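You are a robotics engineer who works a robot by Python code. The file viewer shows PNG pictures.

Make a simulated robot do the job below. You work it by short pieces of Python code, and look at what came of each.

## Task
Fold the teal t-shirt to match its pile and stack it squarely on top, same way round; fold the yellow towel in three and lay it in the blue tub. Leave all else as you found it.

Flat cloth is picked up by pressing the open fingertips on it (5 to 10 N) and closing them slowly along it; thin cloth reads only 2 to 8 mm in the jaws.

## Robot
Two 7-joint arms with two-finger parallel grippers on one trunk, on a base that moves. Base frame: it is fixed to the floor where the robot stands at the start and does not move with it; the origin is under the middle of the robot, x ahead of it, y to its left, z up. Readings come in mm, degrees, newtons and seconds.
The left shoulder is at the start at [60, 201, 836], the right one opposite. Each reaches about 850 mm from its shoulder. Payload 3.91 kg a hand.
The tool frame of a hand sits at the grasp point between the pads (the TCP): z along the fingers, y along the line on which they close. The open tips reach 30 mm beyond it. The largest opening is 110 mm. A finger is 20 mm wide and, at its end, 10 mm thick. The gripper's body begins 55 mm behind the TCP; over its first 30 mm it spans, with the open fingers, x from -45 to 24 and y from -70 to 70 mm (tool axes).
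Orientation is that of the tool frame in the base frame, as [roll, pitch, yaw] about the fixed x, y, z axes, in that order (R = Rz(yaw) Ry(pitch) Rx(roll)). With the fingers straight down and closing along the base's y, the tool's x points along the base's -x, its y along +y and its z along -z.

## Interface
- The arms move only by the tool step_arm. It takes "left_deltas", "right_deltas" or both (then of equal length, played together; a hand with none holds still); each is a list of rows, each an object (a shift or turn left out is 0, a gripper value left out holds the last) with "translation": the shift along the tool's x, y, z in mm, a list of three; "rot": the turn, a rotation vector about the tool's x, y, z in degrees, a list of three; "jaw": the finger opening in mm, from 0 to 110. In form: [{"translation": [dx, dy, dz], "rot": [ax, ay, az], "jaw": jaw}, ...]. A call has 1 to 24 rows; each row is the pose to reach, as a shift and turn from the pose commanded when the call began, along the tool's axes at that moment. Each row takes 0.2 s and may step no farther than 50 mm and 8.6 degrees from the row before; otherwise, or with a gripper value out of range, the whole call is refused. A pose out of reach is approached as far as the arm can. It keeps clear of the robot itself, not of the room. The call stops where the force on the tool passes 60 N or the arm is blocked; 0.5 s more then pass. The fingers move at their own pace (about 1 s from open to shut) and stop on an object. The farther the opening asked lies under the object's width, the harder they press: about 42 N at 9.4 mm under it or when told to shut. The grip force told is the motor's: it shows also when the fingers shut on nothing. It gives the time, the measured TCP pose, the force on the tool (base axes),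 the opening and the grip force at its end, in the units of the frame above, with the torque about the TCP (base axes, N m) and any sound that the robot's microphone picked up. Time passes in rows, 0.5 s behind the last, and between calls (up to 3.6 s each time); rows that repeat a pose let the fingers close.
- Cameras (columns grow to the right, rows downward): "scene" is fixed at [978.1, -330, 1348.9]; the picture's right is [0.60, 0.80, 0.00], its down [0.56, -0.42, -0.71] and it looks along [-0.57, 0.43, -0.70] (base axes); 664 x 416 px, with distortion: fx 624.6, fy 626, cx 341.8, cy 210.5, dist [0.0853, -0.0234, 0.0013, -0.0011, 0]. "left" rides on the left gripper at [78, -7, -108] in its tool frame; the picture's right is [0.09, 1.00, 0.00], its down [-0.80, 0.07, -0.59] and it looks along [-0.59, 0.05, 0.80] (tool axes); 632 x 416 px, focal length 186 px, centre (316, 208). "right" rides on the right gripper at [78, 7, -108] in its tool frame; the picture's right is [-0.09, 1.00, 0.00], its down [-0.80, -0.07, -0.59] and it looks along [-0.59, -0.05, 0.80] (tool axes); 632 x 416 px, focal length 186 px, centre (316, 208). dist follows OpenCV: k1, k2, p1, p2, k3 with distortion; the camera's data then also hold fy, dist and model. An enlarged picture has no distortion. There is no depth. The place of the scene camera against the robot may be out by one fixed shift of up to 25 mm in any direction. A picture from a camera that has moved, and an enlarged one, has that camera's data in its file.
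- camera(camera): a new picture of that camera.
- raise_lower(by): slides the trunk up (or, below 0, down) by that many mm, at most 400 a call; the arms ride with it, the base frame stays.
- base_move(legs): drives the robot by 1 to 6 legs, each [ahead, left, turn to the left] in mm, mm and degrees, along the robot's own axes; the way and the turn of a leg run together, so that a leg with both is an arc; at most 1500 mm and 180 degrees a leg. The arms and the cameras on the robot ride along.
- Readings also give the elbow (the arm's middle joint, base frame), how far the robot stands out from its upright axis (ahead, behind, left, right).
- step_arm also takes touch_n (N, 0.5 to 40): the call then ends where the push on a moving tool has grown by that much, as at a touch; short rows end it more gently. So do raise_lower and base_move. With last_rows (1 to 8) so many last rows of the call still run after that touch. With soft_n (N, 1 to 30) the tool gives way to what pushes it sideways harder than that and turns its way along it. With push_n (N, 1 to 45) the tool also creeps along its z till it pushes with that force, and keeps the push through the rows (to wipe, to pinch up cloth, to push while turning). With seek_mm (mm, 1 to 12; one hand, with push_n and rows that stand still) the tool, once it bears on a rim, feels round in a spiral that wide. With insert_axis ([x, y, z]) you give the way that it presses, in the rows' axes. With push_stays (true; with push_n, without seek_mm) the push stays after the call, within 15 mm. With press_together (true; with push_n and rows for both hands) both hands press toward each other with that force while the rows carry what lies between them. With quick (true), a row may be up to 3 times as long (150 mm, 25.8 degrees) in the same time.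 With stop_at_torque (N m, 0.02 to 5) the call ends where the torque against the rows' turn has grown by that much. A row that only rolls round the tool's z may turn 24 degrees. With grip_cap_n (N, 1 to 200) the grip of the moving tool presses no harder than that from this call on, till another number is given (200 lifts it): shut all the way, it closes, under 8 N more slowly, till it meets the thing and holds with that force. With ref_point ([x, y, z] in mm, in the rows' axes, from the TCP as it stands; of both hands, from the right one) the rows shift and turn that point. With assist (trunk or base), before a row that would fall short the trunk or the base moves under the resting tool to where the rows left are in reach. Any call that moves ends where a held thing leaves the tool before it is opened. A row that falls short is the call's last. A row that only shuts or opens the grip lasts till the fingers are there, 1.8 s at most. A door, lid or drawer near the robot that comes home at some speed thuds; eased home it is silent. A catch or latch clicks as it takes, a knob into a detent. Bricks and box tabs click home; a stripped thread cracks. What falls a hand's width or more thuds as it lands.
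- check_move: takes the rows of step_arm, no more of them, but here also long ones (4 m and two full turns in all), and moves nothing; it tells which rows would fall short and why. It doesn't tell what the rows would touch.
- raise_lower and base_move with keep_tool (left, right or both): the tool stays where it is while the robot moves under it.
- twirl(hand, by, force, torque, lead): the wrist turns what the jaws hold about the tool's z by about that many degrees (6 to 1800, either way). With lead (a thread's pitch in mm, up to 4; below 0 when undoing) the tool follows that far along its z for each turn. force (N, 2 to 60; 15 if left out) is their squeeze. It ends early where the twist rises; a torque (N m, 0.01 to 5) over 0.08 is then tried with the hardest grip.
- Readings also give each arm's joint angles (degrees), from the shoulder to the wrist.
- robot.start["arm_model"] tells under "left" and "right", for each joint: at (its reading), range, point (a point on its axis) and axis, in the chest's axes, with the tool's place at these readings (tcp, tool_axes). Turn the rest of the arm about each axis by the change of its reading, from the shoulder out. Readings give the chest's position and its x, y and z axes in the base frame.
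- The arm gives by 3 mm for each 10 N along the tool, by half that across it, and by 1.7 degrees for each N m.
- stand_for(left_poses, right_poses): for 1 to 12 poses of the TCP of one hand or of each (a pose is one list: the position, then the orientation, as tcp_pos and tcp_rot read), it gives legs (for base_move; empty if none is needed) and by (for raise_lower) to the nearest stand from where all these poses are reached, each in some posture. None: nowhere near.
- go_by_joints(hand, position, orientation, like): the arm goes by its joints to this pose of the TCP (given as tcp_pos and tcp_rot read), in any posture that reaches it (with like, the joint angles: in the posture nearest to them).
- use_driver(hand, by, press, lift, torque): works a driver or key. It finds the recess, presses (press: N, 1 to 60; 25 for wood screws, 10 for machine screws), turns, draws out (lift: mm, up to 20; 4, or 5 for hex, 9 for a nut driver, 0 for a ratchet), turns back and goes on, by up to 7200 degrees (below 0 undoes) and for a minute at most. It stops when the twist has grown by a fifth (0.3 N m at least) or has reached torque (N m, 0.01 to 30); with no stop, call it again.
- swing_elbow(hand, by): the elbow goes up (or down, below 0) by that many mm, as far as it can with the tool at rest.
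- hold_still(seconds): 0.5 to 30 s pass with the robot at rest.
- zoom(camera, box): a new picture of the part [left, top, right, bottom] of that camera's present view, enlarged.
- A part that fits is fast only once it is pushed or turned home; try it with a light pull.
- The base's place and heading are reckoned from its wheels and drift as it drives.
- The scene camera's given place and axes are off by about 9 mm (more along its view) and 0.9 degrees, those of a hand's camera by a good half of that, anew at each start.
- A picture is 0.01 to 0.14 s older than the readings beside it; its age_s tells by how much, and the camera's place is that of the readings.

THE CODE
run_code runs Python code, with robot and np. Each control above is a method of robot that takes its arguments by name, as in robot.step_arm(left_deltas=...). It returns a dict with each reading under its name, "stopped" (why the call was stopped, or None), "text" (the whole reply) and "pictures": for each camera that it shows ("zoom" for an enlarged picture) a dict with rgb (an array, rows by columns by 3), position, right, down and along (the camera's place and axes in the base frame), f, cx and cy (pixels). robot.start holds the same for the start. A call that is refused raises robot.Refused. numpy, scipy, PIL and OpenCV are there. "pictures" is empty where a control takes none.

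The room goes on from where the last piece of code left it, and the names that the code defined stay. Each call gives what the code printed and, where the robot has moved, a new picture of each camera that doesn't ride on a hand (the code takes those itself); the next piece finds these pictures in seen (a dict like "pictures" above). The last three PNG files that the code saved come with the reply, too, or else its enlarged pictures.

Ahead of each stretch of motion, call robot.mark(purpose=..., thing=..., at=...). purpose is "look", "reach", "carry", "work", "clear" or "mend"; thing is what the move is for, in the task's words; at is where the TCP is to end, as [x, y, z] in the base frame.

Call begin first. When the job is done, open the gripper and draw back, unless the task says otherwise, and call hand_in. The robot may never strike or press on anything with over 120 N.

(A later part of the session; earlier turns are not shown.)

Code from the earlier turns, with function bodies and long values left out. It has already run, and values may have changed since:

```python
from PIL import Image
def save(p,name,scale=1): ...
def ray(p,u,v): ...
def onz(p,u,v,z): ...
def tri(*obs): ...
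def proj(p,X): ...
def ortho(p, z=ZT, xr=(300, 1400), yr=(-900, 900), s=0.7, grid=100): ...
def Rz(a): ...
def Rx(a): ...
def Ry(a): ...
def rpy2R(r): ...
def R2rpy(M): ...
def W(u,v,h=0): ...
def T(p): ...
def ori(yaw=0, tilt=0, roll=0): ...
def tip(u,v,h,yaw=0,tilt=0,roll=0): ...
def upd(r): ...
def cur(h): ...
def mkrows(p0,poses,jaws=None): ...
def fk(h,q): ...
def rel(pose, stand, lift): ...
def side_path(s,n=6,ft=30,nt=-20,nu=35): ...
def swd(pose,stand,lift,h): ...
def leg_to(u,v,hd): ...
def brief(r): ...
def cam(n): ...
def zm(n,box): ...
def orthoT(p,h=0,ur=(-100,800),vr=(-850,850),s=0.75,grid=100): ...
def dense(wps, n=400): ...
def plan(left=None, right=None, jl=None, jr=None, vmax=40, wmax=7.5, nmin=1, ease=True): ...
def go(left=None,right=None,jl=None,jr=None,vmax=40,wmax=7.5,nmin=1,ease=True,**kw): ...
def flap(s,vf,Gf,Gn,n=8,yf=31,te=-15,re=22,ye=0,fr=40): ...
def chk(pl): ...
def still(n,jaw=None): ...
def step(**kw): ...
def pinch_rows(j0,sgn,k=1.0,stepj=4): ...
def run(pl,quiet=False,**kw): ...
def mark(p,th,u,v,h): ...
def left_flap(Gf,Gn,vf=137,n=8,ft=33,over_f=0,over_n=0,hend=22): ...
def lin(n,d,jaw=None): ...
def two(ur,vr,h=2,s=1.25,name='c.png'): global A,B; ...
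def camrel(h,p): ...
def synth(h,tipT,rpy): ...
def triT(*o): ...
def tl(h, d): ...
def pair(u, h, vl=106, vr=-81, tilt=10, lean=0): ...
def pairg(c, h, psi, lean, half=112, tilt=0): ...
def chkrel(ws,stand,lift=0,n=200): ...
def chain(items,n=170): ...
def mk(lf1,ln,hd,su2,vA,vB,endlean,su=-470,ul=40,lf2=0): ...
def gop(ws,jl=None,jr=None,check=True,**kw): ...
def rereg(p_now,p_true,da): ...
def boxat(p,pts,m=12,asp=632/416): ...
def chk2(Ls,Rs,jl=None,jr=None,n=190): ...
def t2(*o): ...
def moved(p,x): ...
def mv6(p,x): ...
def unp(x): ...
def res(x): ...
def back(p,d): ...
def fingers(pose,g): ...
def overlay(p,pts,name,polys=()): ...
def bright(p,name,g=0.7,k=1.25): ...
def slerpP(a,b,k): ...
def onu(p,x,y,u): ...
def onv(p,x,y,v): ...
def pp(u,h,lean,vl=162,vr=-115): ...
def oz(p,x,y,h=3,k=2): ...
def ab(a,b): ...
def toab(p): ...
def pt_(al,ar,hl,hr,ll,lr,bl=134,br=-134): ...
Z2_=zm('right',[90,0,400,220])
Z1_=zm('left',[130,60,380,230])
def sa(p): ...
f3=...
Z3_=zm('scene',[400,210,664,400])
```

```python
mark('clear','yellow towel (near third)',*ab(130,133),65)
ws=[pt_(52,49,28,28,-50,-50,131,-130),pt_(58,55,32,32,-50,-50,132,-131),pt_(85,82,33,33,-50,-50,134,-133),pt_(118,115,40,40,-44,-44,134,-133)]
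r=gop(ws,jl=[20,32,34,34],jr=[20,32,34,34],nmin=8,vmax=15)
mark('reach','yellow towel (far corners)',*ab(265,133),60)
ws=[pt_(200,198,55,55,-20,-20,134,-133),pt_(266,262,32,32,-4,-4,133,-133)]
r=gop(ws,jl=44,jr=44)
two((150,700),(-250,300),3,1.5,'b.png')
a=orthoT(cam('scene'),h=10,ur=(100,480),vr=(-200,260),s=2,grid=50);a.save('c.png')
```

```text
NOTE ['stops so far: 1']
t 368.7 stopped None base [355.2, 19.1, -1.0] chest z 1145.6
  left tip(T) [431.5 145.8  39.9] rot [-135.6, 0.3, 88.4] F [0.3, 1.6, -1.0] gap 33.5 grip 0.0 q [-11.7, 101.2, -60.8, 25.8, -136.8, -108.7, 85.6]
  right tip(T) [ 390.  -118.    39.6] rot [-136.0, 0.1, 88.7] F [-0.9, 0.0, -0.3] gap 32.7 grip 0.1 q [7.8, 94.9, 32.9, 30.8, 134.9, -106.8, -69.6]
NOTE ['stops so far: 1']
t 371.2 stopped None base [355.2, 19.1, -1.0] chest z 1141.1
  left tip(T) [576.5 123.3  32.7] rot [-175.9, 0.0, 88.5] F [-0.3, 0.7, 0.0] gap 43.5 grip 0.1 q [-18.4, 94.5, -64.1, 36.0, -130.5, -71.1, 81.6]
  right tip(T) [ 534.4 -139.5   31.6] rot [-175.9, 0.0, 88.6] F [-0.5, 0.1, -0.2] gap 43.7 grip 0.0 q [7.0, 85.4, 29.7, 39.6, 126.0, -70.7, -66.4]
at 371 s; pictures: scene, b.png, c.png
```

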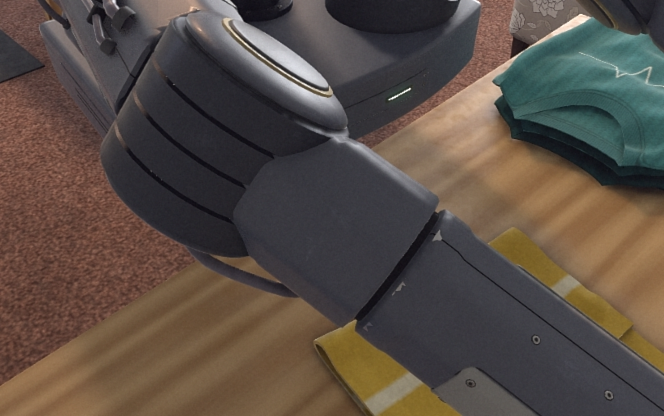

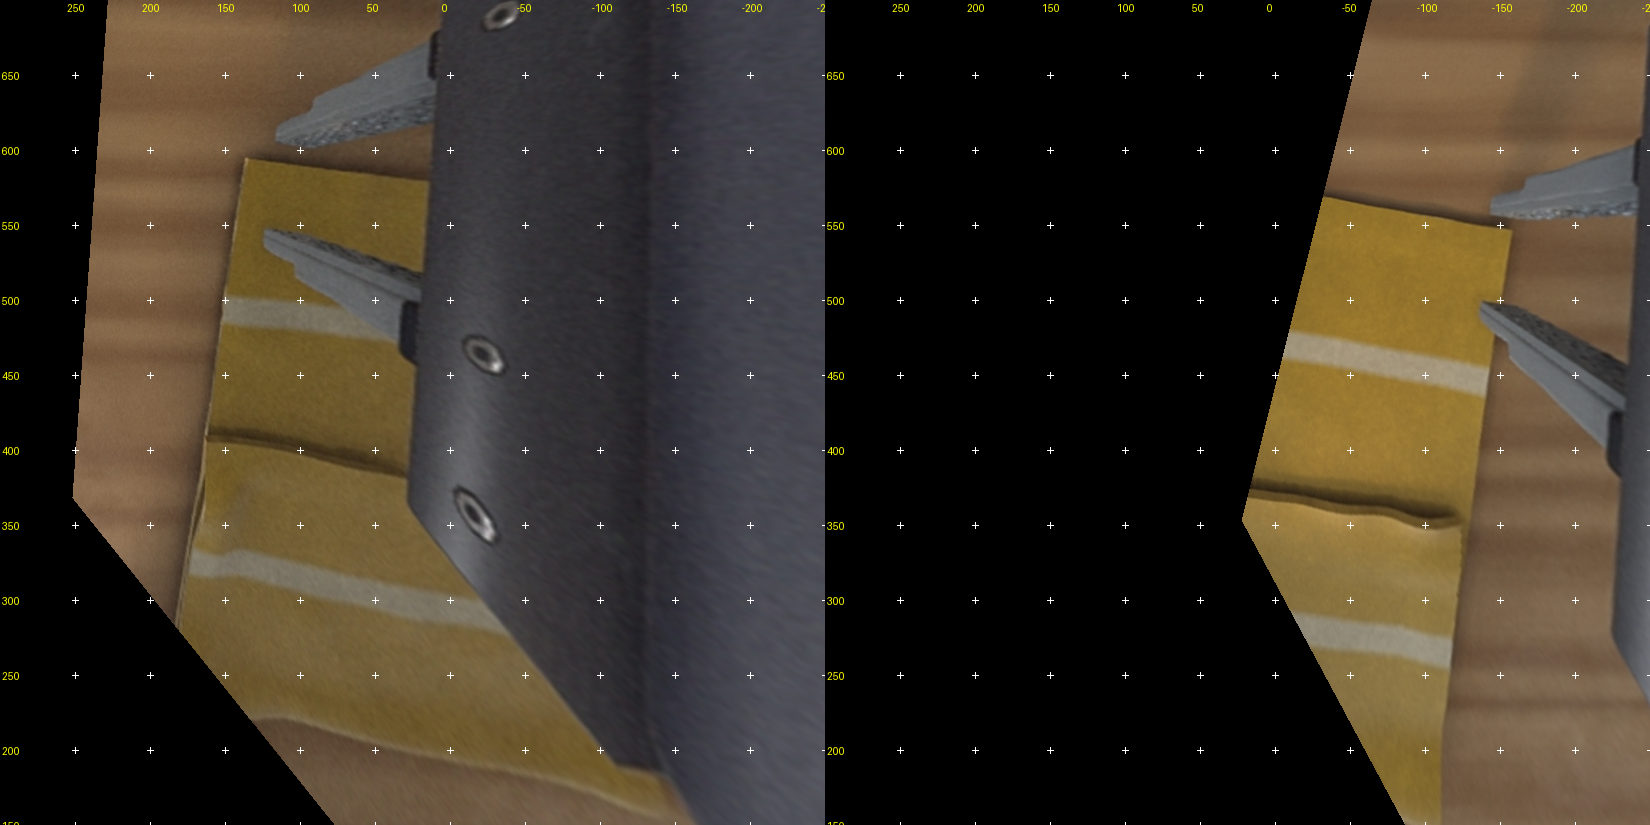

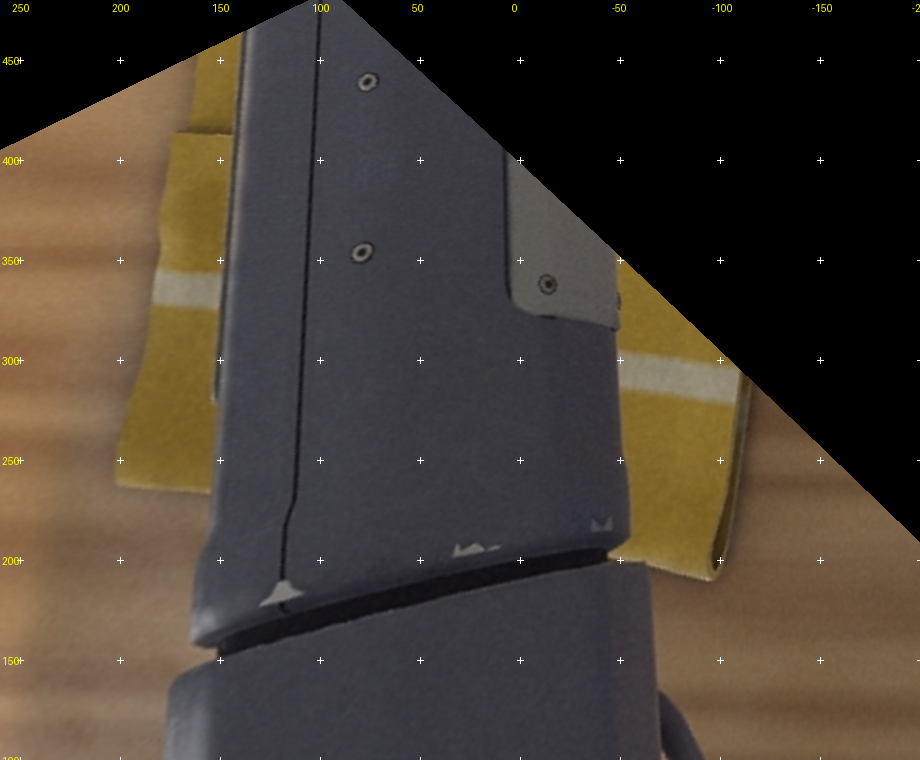

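```python
mark('reach','yellow towel (pinch the far corners)',*ab(246,133),30)
r=gop([pt_(265,261,7,7,-4,-4,132,-132)],jl=44,jr=44,nmin=2,quiet=True)
rows=still(4)+pinch_rows(44,-1)
r=step(left_deltas=rows,right_deltas=rows,push_n=7)
Z1_=zm('left',[220,110,420,240]);Z2_=zm('right',[220,110,420,240])
im=Image.new('RGB',(1264,416));im.paste(Image.fromarray(Z1_['rgb']),(0,0));im.paste(Image.fromarray(Z2_['rgb']),(632,0));im=im.resize((1896,624));im.save('c.png')
```

```text
NOTE ['stops so far: 1']
NOTE ['left_mean force: [1.24, 0.83, 6.53]', 'right_mean force: [0.76, 0.33, 6.98]', 'stops so far: 1']
t 375.6 stopped None base [355.2, 19.2, -1.0] chest z 1141.2
  left tip(T) [556.  125.6  -0.9] rot [-176.1, -0.1, 88.5] F [1.1, 1.5, 7.5] gap 4.6 grip 41.9 q [-20.4, 96.4, -62.9, 42.6, -128.6, -65.3, 78.7]
  right tip(T) [ 515.  -135.1   -0.6] rot [-176.3, 0.0, 88.3] F [1.1, 0.5, 7.0] gap 4.6 grip 42.2 q [9.2, 86.1, 28.8, 45.9, 123.8, -65.2, -62.5]
at 376 s; pictures: scene, c.png
```

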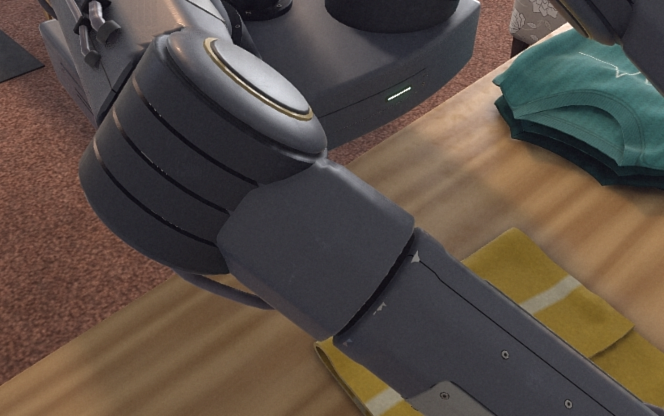

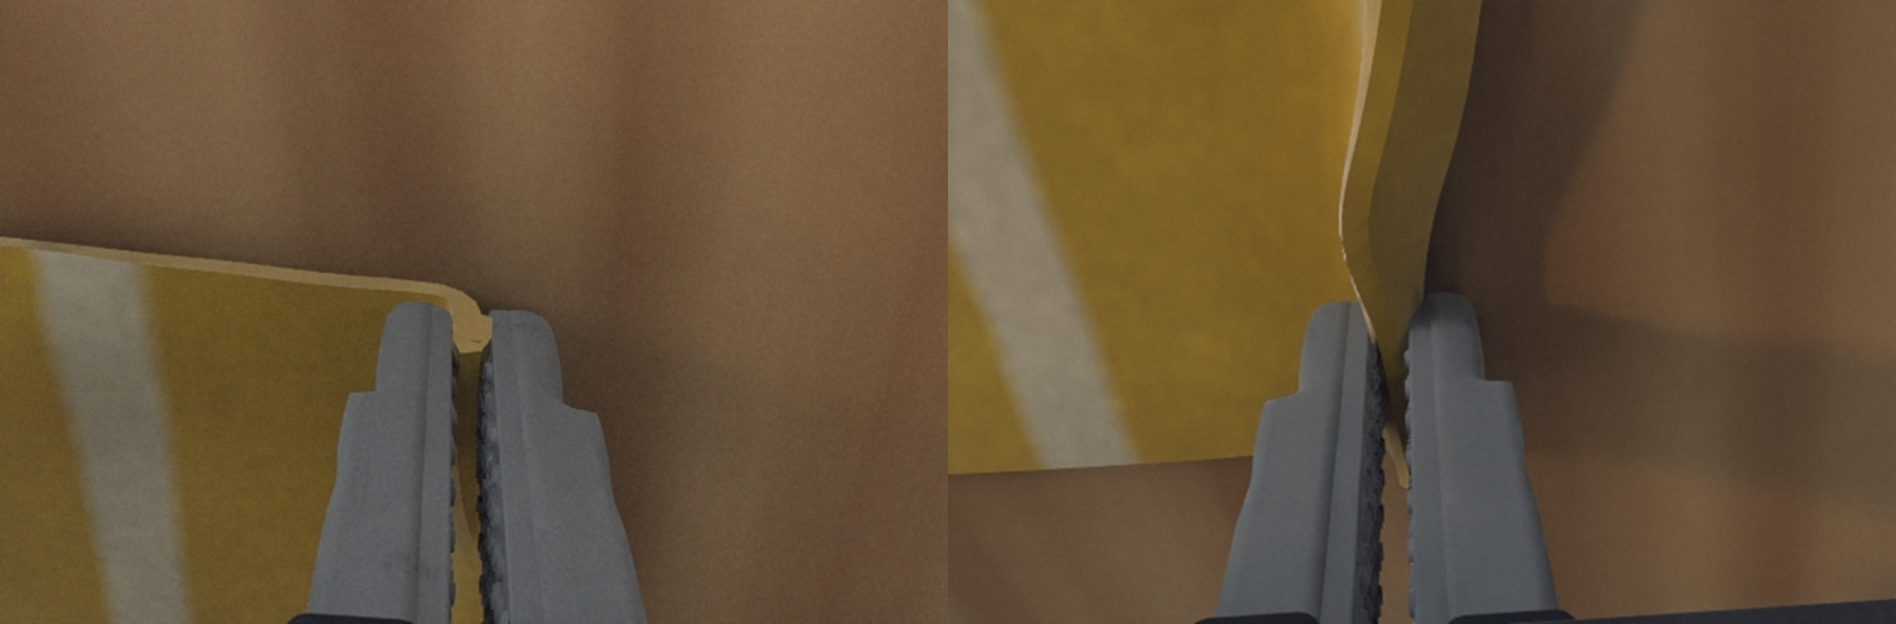

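```python
f1=[pt_(236,233,35,35,-4,-4,131,-131),pt_(185,182,92,92,-2,-2,131,-131),pt_(105,100,118,118,5,5,131,-131)]
f2=[pt_(45,38,100,100,24,24,131,-131),pt_(-2,-11,60,60,42,42,131,-131),pt_(-20,-29,31,31,50,50,131,-131)]
wd=pt_(-95,-100,38,38,45,45,131,-131)
st0=(-85,81,-7.7);st=(-235,101,-7.7)
t=chain([(w,st0,0) for w in f1]+[(f1[-1],st,0)]+[(w,st,0) for w in f2+[wd]]);print(t)
if t.startswith('every'):
    mark('work','yellow towel (fold the far third over)',*ab(105,131),148)
    r=gop(f1,vmax=25,quiet=True)
    r=upd(robot.base_move(legs=[[-150,0,0]],keep_tool='both'));brief(r)
    two((150,560),(-250,300),10,1.5,'b.png')
```

```text
every row is in reach
NOTE ['stops so far: 1']
t 382.8 stopped None base [206.3, 21.1, -0.5] chest z 1141.4
  left tip(T) [415.9 147.8 114.3] rot [175.2, 0.0, 88.7] F [-0.4, 0.5, 0.0] gap 4.1 grip 42.2 q [-32.0, 83.0, -66.1, 60.6, -126.7, -61.1, 71.3]
  right tip(T) [ 376.  -111.7  114.9] rot [175.1, -0.2, 88.9] F [-0.4, 0.2, -0.7] gap 4.1 grip 41.9 q [9.0, 69.1, 31.0, 62.6, 121.9, -62.4, -54.5]
at 383 s; pictures: scene, b.png
```

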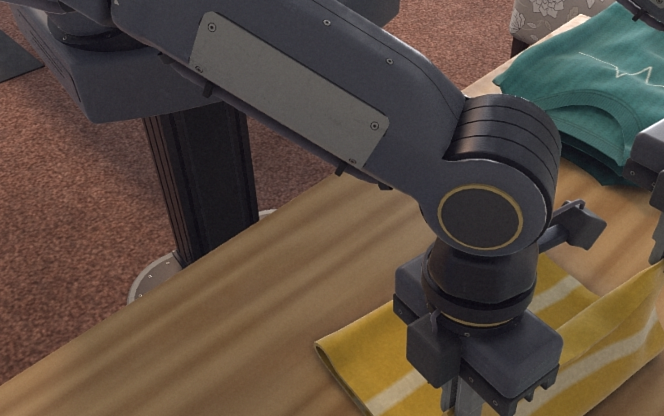

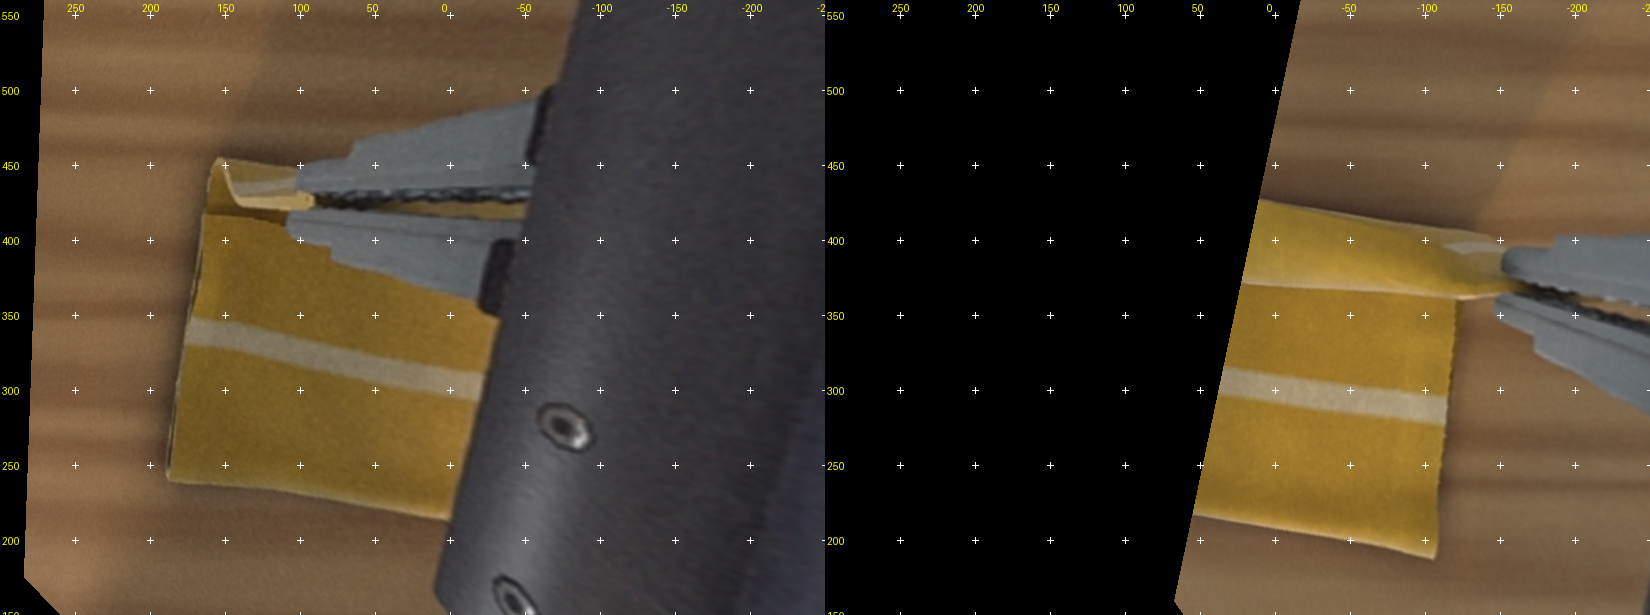

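```python
f2=[pt_(45,38,100,100,24,24,131,-131),pt_(-4,-13,60,60,42,42,131,-131),pt_(-23,-33,31,31,50,50,131,-131)]
mark('work','yellow towel (fold the far third over)',*ab(-46,131),50)
r=gop(f2,vmax=20)
two((150,560),(-250,300),15,1.5,'b.png')
a=orthoT(cam('scene'),h=15,ur=(100,480),vr=(-200,260),s=2,grid=50);a.save('c.png')
```

```text
NOTE ['stops so far: 1']
t 386.3 stopped None base [206.3, 21.1, -0.5] chest z 1140.7
  left tip(T) [291.4 162.4  30.9] rot [130.1, 0.1, 88.6] F [-0.3, -0.2, 0.9] gap 4.1 grip 42.0 q [-56.7, 106.1, -55.6, 116.7, 0.1, -50.6, -23.0]
  right tip(T) [243.3 -95.3  30.8] rot [130.0, 0.2, 88.7] F [0.0, 0.2, -0.2] gap 4.1 grip 42.3 q [15.1, 75.4, 14.8, 118.8, 13.7, -69.1, 51.0]
at 386 s; pictures: scene, b.png, c.png
```

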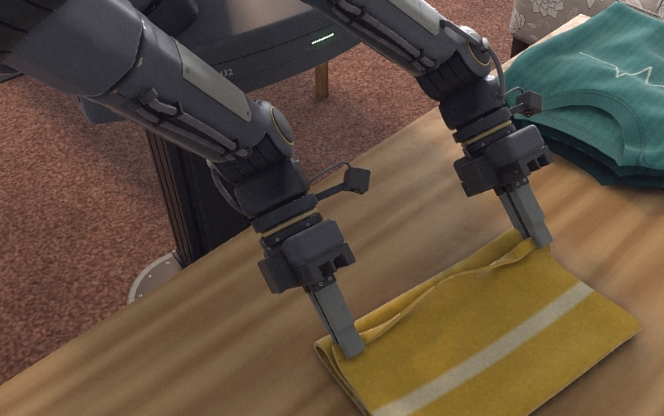

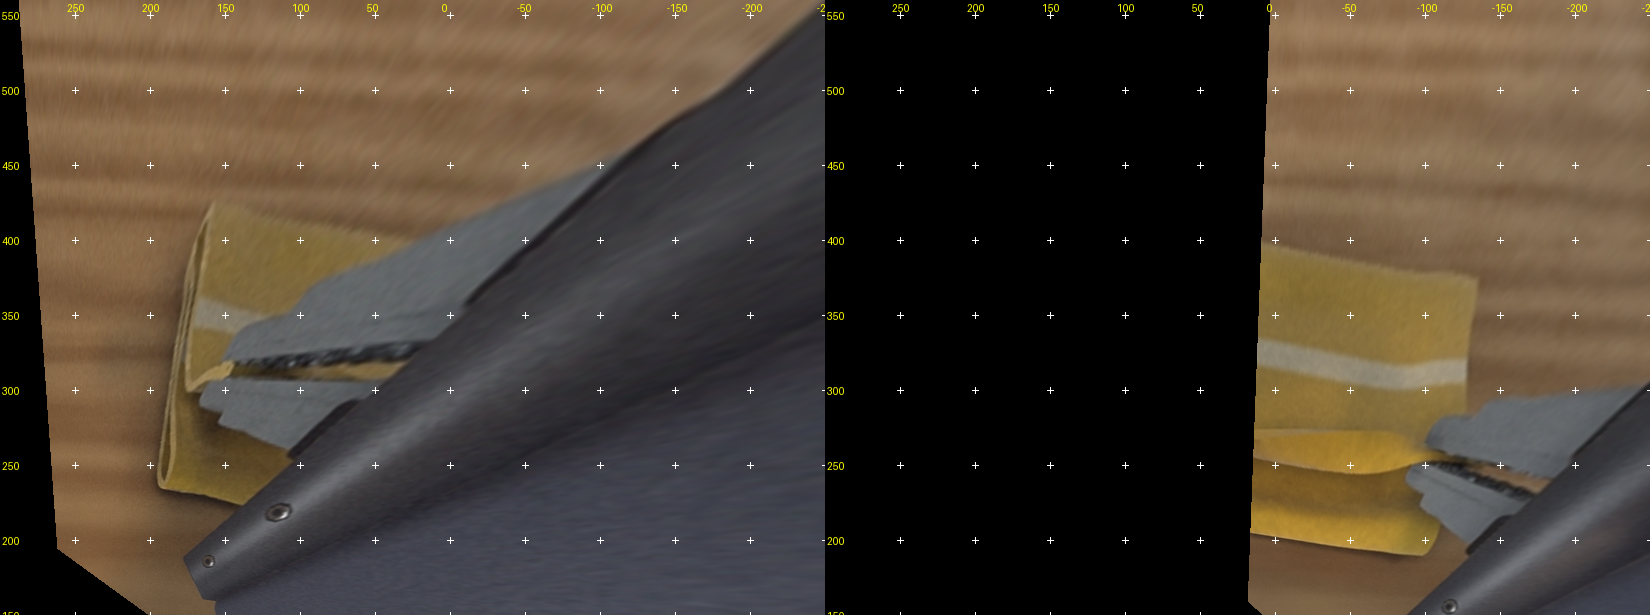

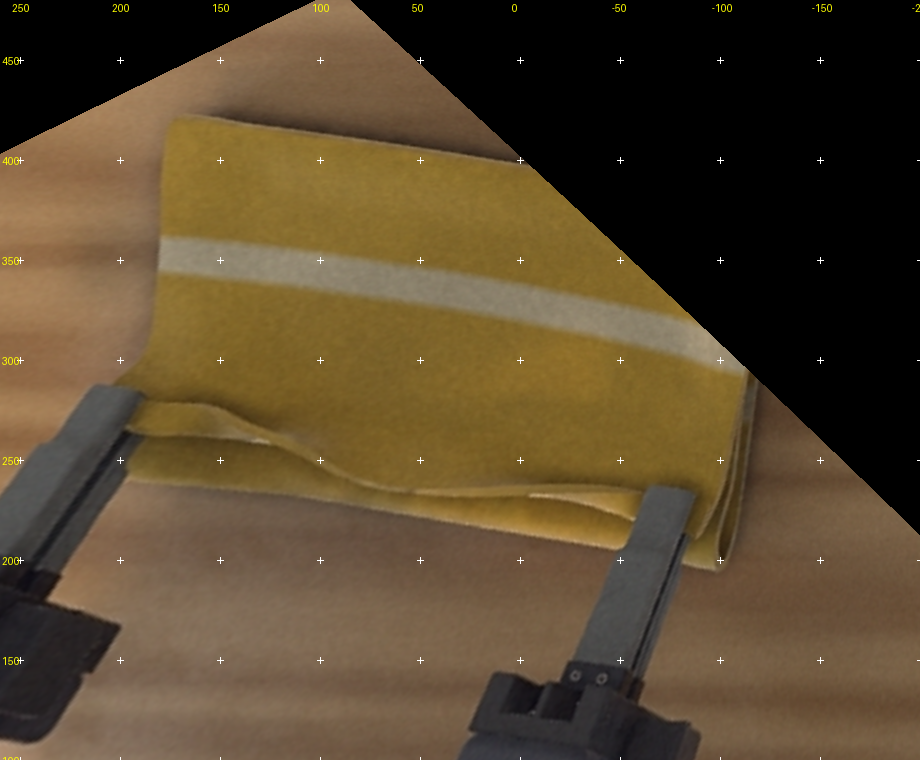

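```python
mark('work','yellow towel (fold the far third over)',*ab(-52,131),50)
r=gop([pt_(-29,-40,31,31,50,50,131,-131)],nmin=2,quiet=True)
mark('clear','yellow towel (far third)',*ab(-85,110),85)
ws=[pt_(-29,-40,35,35,50,50,131,-131),pt_(-35,-46,40,40,50,50,131,-131),pt_(-62,-72,43,43,50,50,131,-131),pt_(-90,-100,50,50,44,44,128,-128)]
r=gop(ws,jl=[20,32,34,34],jr=[20,32,34,34],nmin=8,vmax=15,quiet=True)
r=gop([pt_(-88,-96,62,62,28,28,118,-118),pt_(-66,-73,50,50,13,13,105,-105)],jl=52,jr=52)
two((150,560),(-250,300),12,1.5,'b.png')
a=orthoT(cam('scene'),h=15,ur=(100,480),vr=(-200,260),s=2,grid=50);a.save('c.png')
Z3_=zm('scene',[290,200,664,416]);bright(Z3_,'a.png',0.8,1.15)
```

```text
NOTE ['stops so far: 1']
NOTE ['stops so far: 1']
NOTE ['stops so far: 1']
t 391.7 stopped None base [206.3, 21.1, -0.5] chest z 1141.6
  left tip(T) [244.6 143.   49.9] rot [167.0, 0.1, 88.6] F [-0.3, 0.5, 0.2] gap 52.1 grip 0.0 q [-21.3, 59.6, -15.3, 108.5, -63.5, 9.9, -16.2]
  right tip(T) [208.1 -63.5  50.3] rot [166.9, 0.0, 88.7] F [-0.5, 0.2, -0.3] gap 52.4 grip 0.1 q [4.6, 59.8, 17.1, 110.3, 85.2, -35.1, 2.2]
at 392 s; pictures: scene, b.png, c.png, a.png
```

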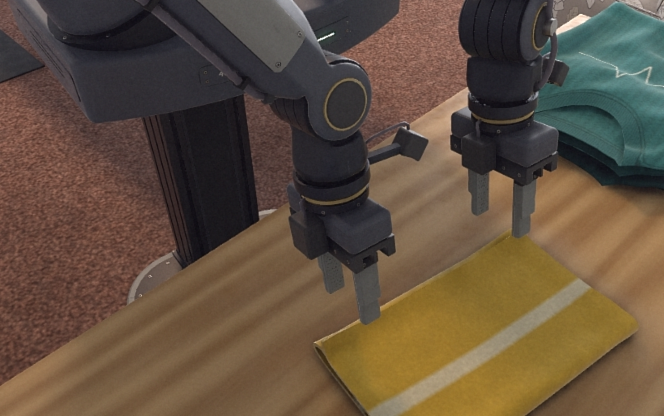

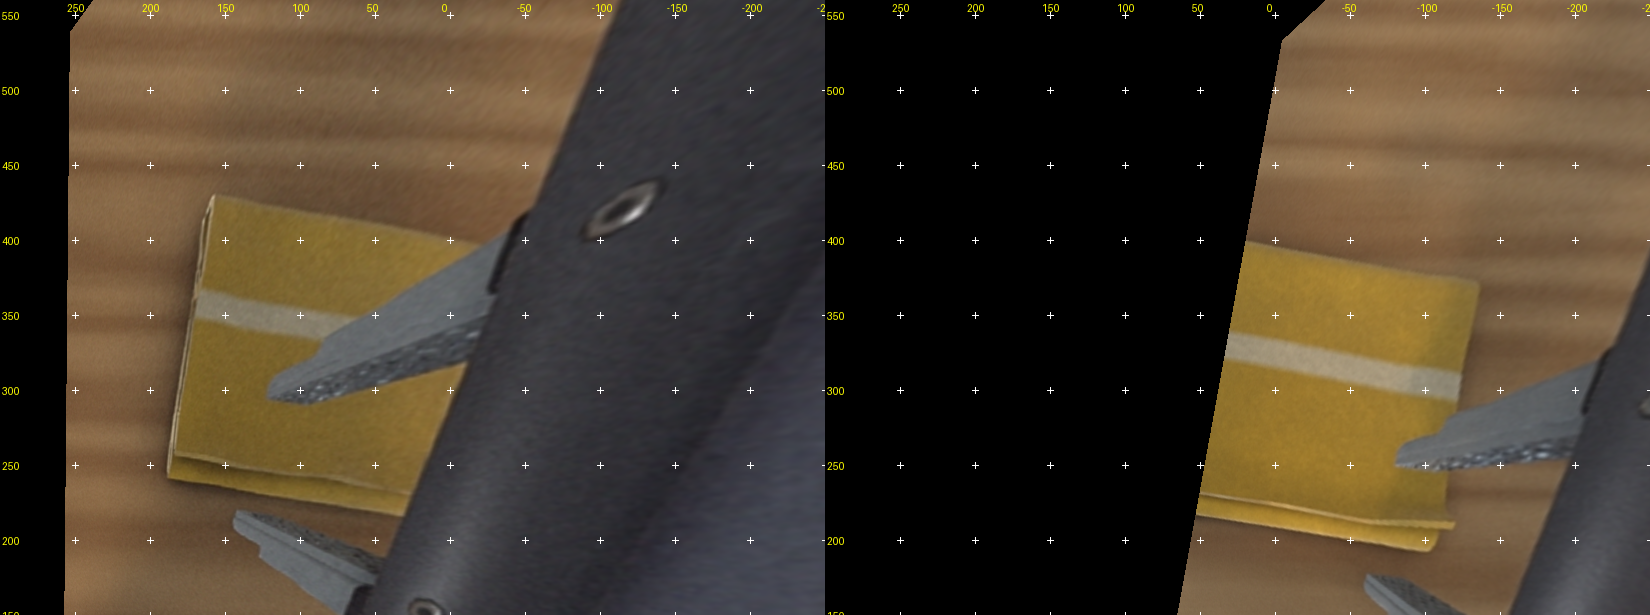

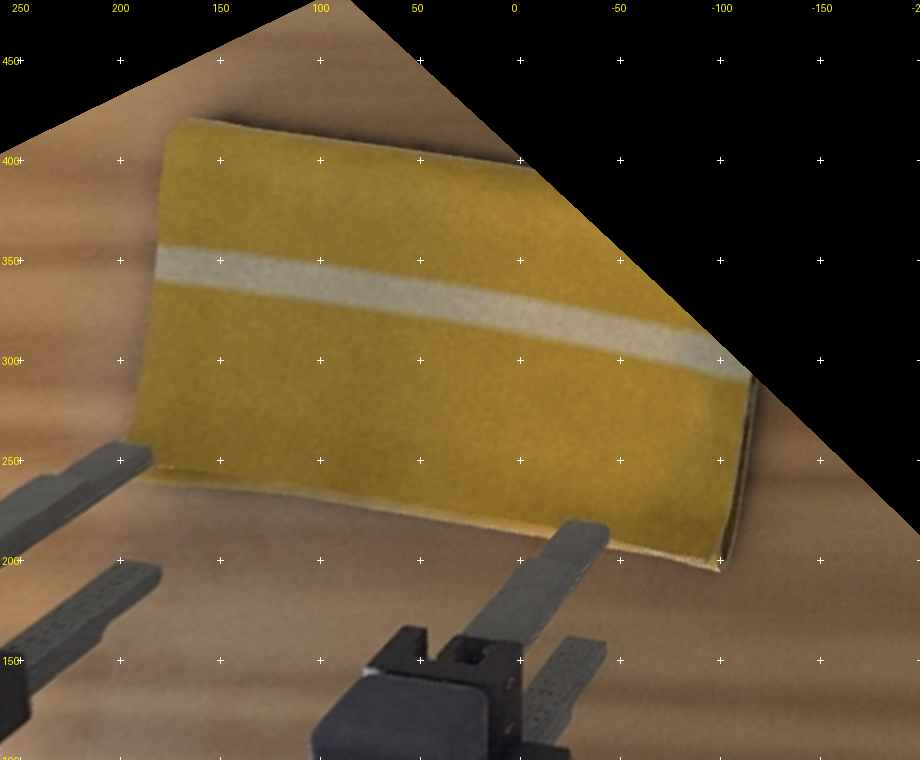

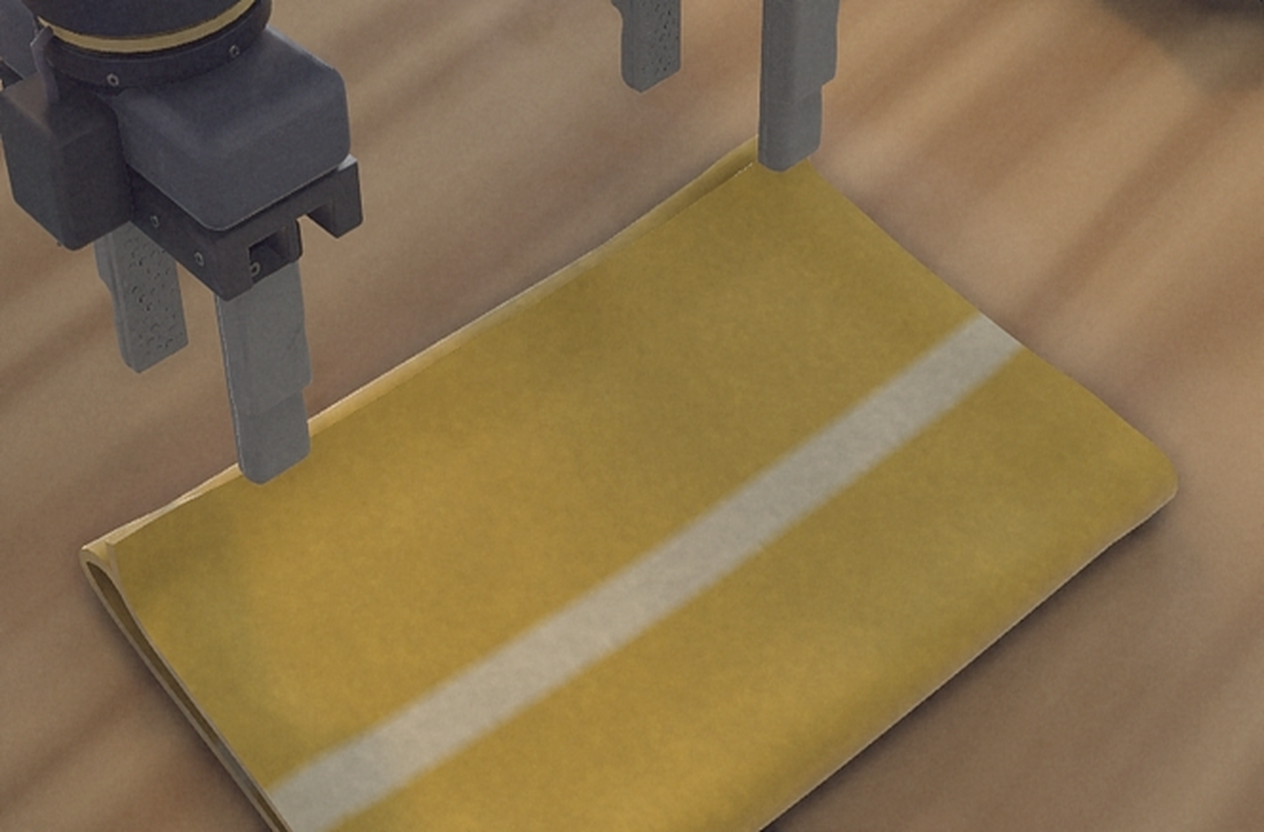

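```python
mark('reach','yellow towel (pick up the folded towel)',*ab(-38,105),32)
r=gop([pt_(-59,-64,28,28,8,8,105,-105),pt_(-57,-62,12,12,7,7,105,-105)],jl=52,jr=52,vmax=20,quiet=True)
rows=still(5)+pinch_rows(52,1)
# the pack is thicker than one layer: stop the sideways shift at an opening of about 12 mm
for q in rows[5:]: q['translation'][1]=min(q['translation'][1],20.0)
r=step(left_deltas=rows,right_deltas=rows,push_n=7)
Z1_=zm('left',[200,90,440,240]);Z2_=zm('right',[200,90,440,240])
im=Image.new('RGB',(1264,416));im.paste(Image.fromarray(Z1_['rgb']),(0,0));im.paste(Image.fromarray(Z2_['rgb']),(632,0));im=im.resize((1896,624));im.save('c.png')
Z3_=zm('scene',[290,200,664,416]);bright(Z3_,'a.png',0.8,1.15)
```

```text
NOTE ['stops so far: 1']
NOTE ['left_mean force: [1.17, -1.71, 7.08]', 'right_mean force: [-2.88, 1.09, 6.75]', 'stops so far: 1']
t 401.8 stopped None base [206.3, 21.1, -0.5] chest z 1141.7
  left tip(T) [274.7 137.7   7.4] rot [172.8, 0.3, 88.7] F [1.1, -1.6, 7.1] gap 7.8 grip 20.5 q [-6.6, 66.8, -0.8, 94.3, -56.8, 23.5, -32.1]
  right tip(T) [239.3 -67.7   4.1] rot [173.0, -0.2, 88.8] F [-2.7, 1.2, 6.8] gap 8.9 grip 41.3 q [8.1, 69.1, 18.7, 95.7, 99.0, -37.4, -17.6]
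at 402 s; pictures: scene, c.png, a.png
```

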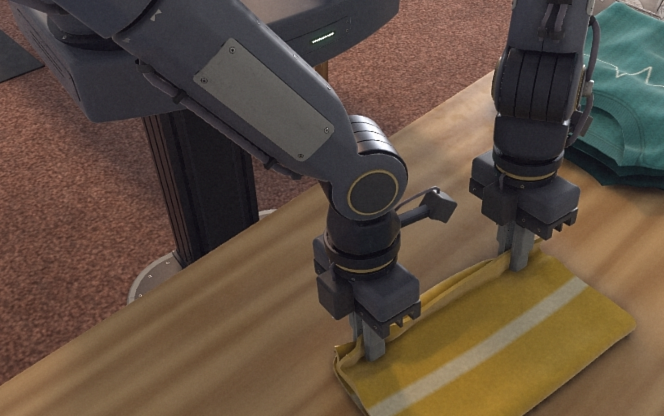

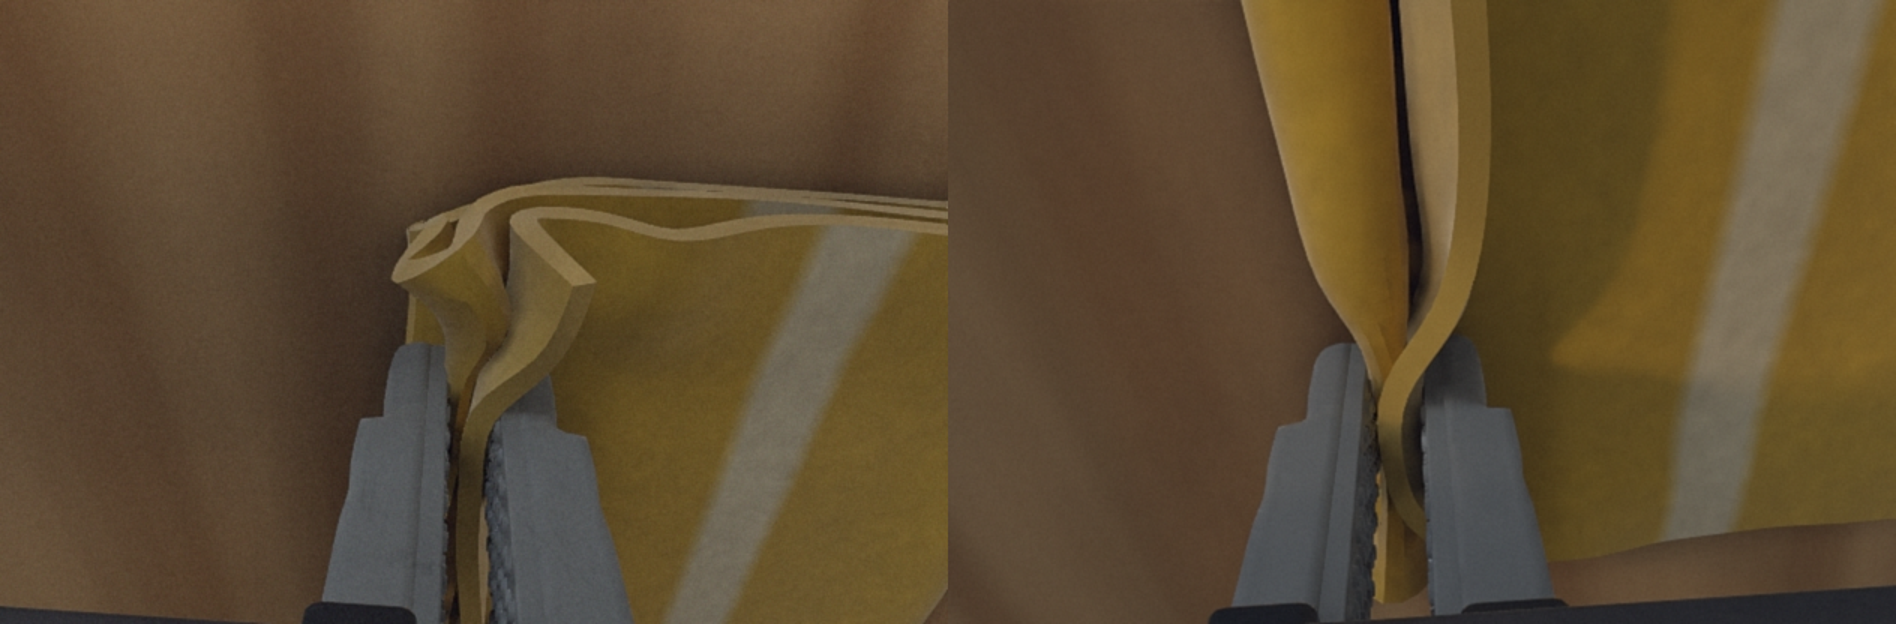

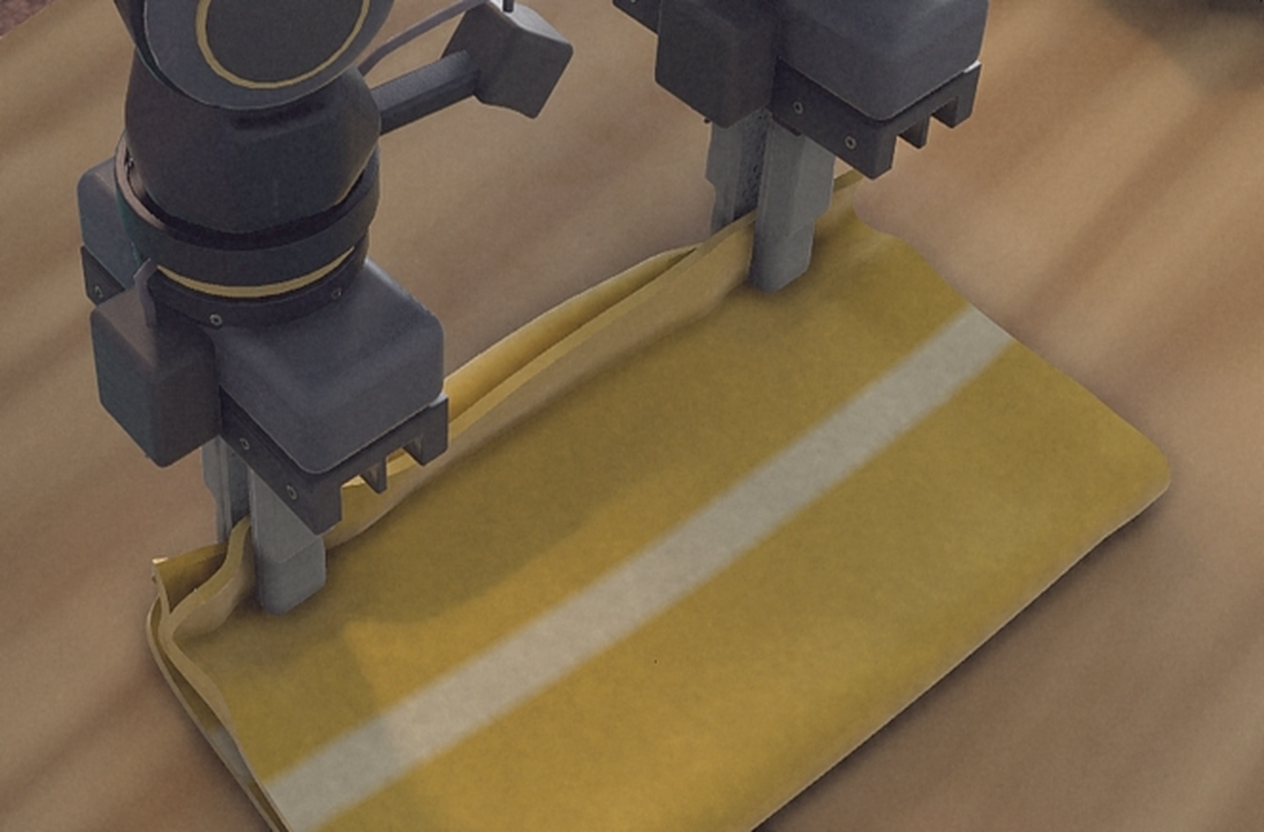

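```python
def pq(c,h,psi,lean,half=104):
    d=np.array([-np.sin(np.radians(psi)),np.cos(np.radians(psi))]);l=np.array(c)+half*d;r_=np.array(c)-half*d
    return tip(l[0],l[1],h,psi-90,0,lean),tip(r_[0],r_[1],h,psi-90,0,lean)
up=[pt_(-30,-35,45,42,7,7,104,-104),pq(ab(5,0),120,-7.5,8),pq(ab(40,0),190,-10,10),pq(ab(50,-10),255,-20,12)]
st0=(-235,101,-7.3);st=(-100,-80,-60)
lay=[pq((217,-635),235,-90,18),pq((217,-648),150,-90,20),pq((217,-600),105,-90,28),pq((217,-545),55,-90,38),pq((217,-520),32,-90,42),pq((217,-480),90,-90,35)]
print(chain([(w,st0,0) for w in up]+[(w,st,0) for w in lay]))
mark('carry','yellow towel (to the blue tub)',*ab(50,95),285)
r=gop(up,vmax=25)
A=cam('left');B=cam('right')
im=Image.new('RGB',(1264,416));im.paste(Image.fromarray(A['rgb']),(0,0));im.paste(Image.fromarray(B['rgb']),(632,0));im=im.resize((1896,624));im.save('c.png')
```

```text
every row is in reach
NOTE ['stops so far: 1']
t 404.9 stopped None base [206.3, 21.1, -0.5] chest z 1141.6
  left tip(T) [378.2 110.2 251.7] rot [168.1, -0.4, 76.7] F [-0.4, 0.0, -0.4] gap 7.6 grip 20.5 q [-3.9, 48.8, 18.9, 74.6, -41.4, 58.2, -66.5]
  right tip(T) [307.4 -84.8 253.2] rot [168.1, 0.1, 76.8] F [-0.5, -0.1, -0.6] gap 8.4 grip 41.6 q [5.6, 45.7, 34.0, 86.3, 123.1, -63.6, -29.0]
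at 405 s; pictures: scene, c.png
```

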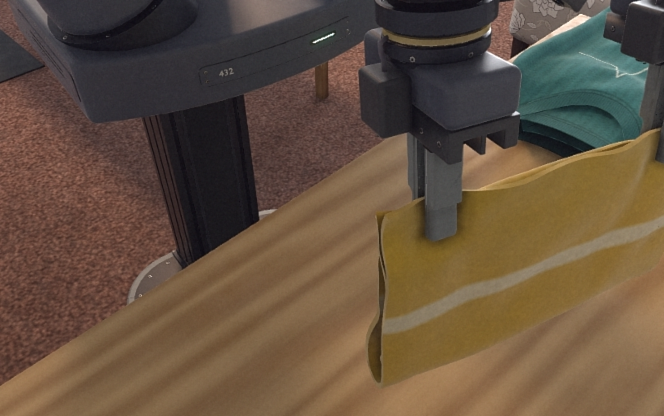

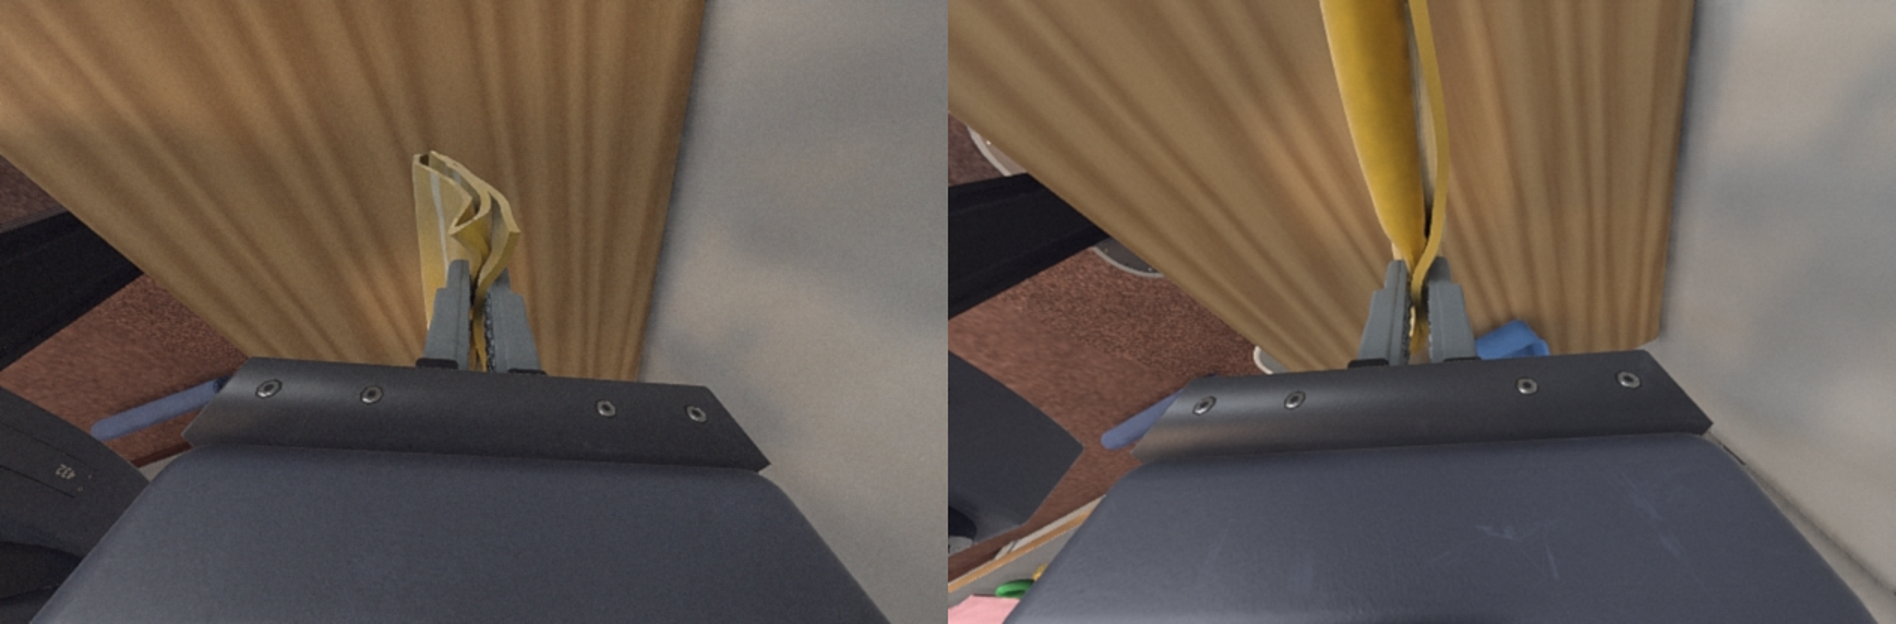

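```python
mark('carry','yellow towel (to the blue tub)',280,-560,285)
r=upd(robot.base_move(legs=[leg_to(-100,-80,-60)]));brief(r)
A=cam('left');B=cam('right')
im=Image.new('RGB',(1264,416));im.paste(Image.fromarray(A['rgb']),(0,0));im.paste(Image.fromarray(B['rgb']),(632,0));im=im.resize((1896,624));im.save('a.png')
two((-60,520),(-800,-350),72,1.7,'b.png')
```

```text
t 408.3 stopped None base [359.2, -142.9, -51.5] chest z 1141.7
  left tip(T) [ 293.3 -549.6  251.7] rot [168.0, -0.4, 25.5] F [-0.2, 0.5, -0.2] gap 7.3 grip 20.2 q [-3.9, 48.7, 18.9, 74.8, -41.4, 58.1, -66.4]
  right tip(T) [  97.  -616.6  252.9] rot [168.2, 0.1, 25.2] F [-0.1, 0.3, -1.0] gap 8.4 grip 42.3 q [5.6, 45.8, 33.9, 86.2, 123.1, -63.6, -28.7]
at 410 s; pictures: scene, a.png, b.png
```

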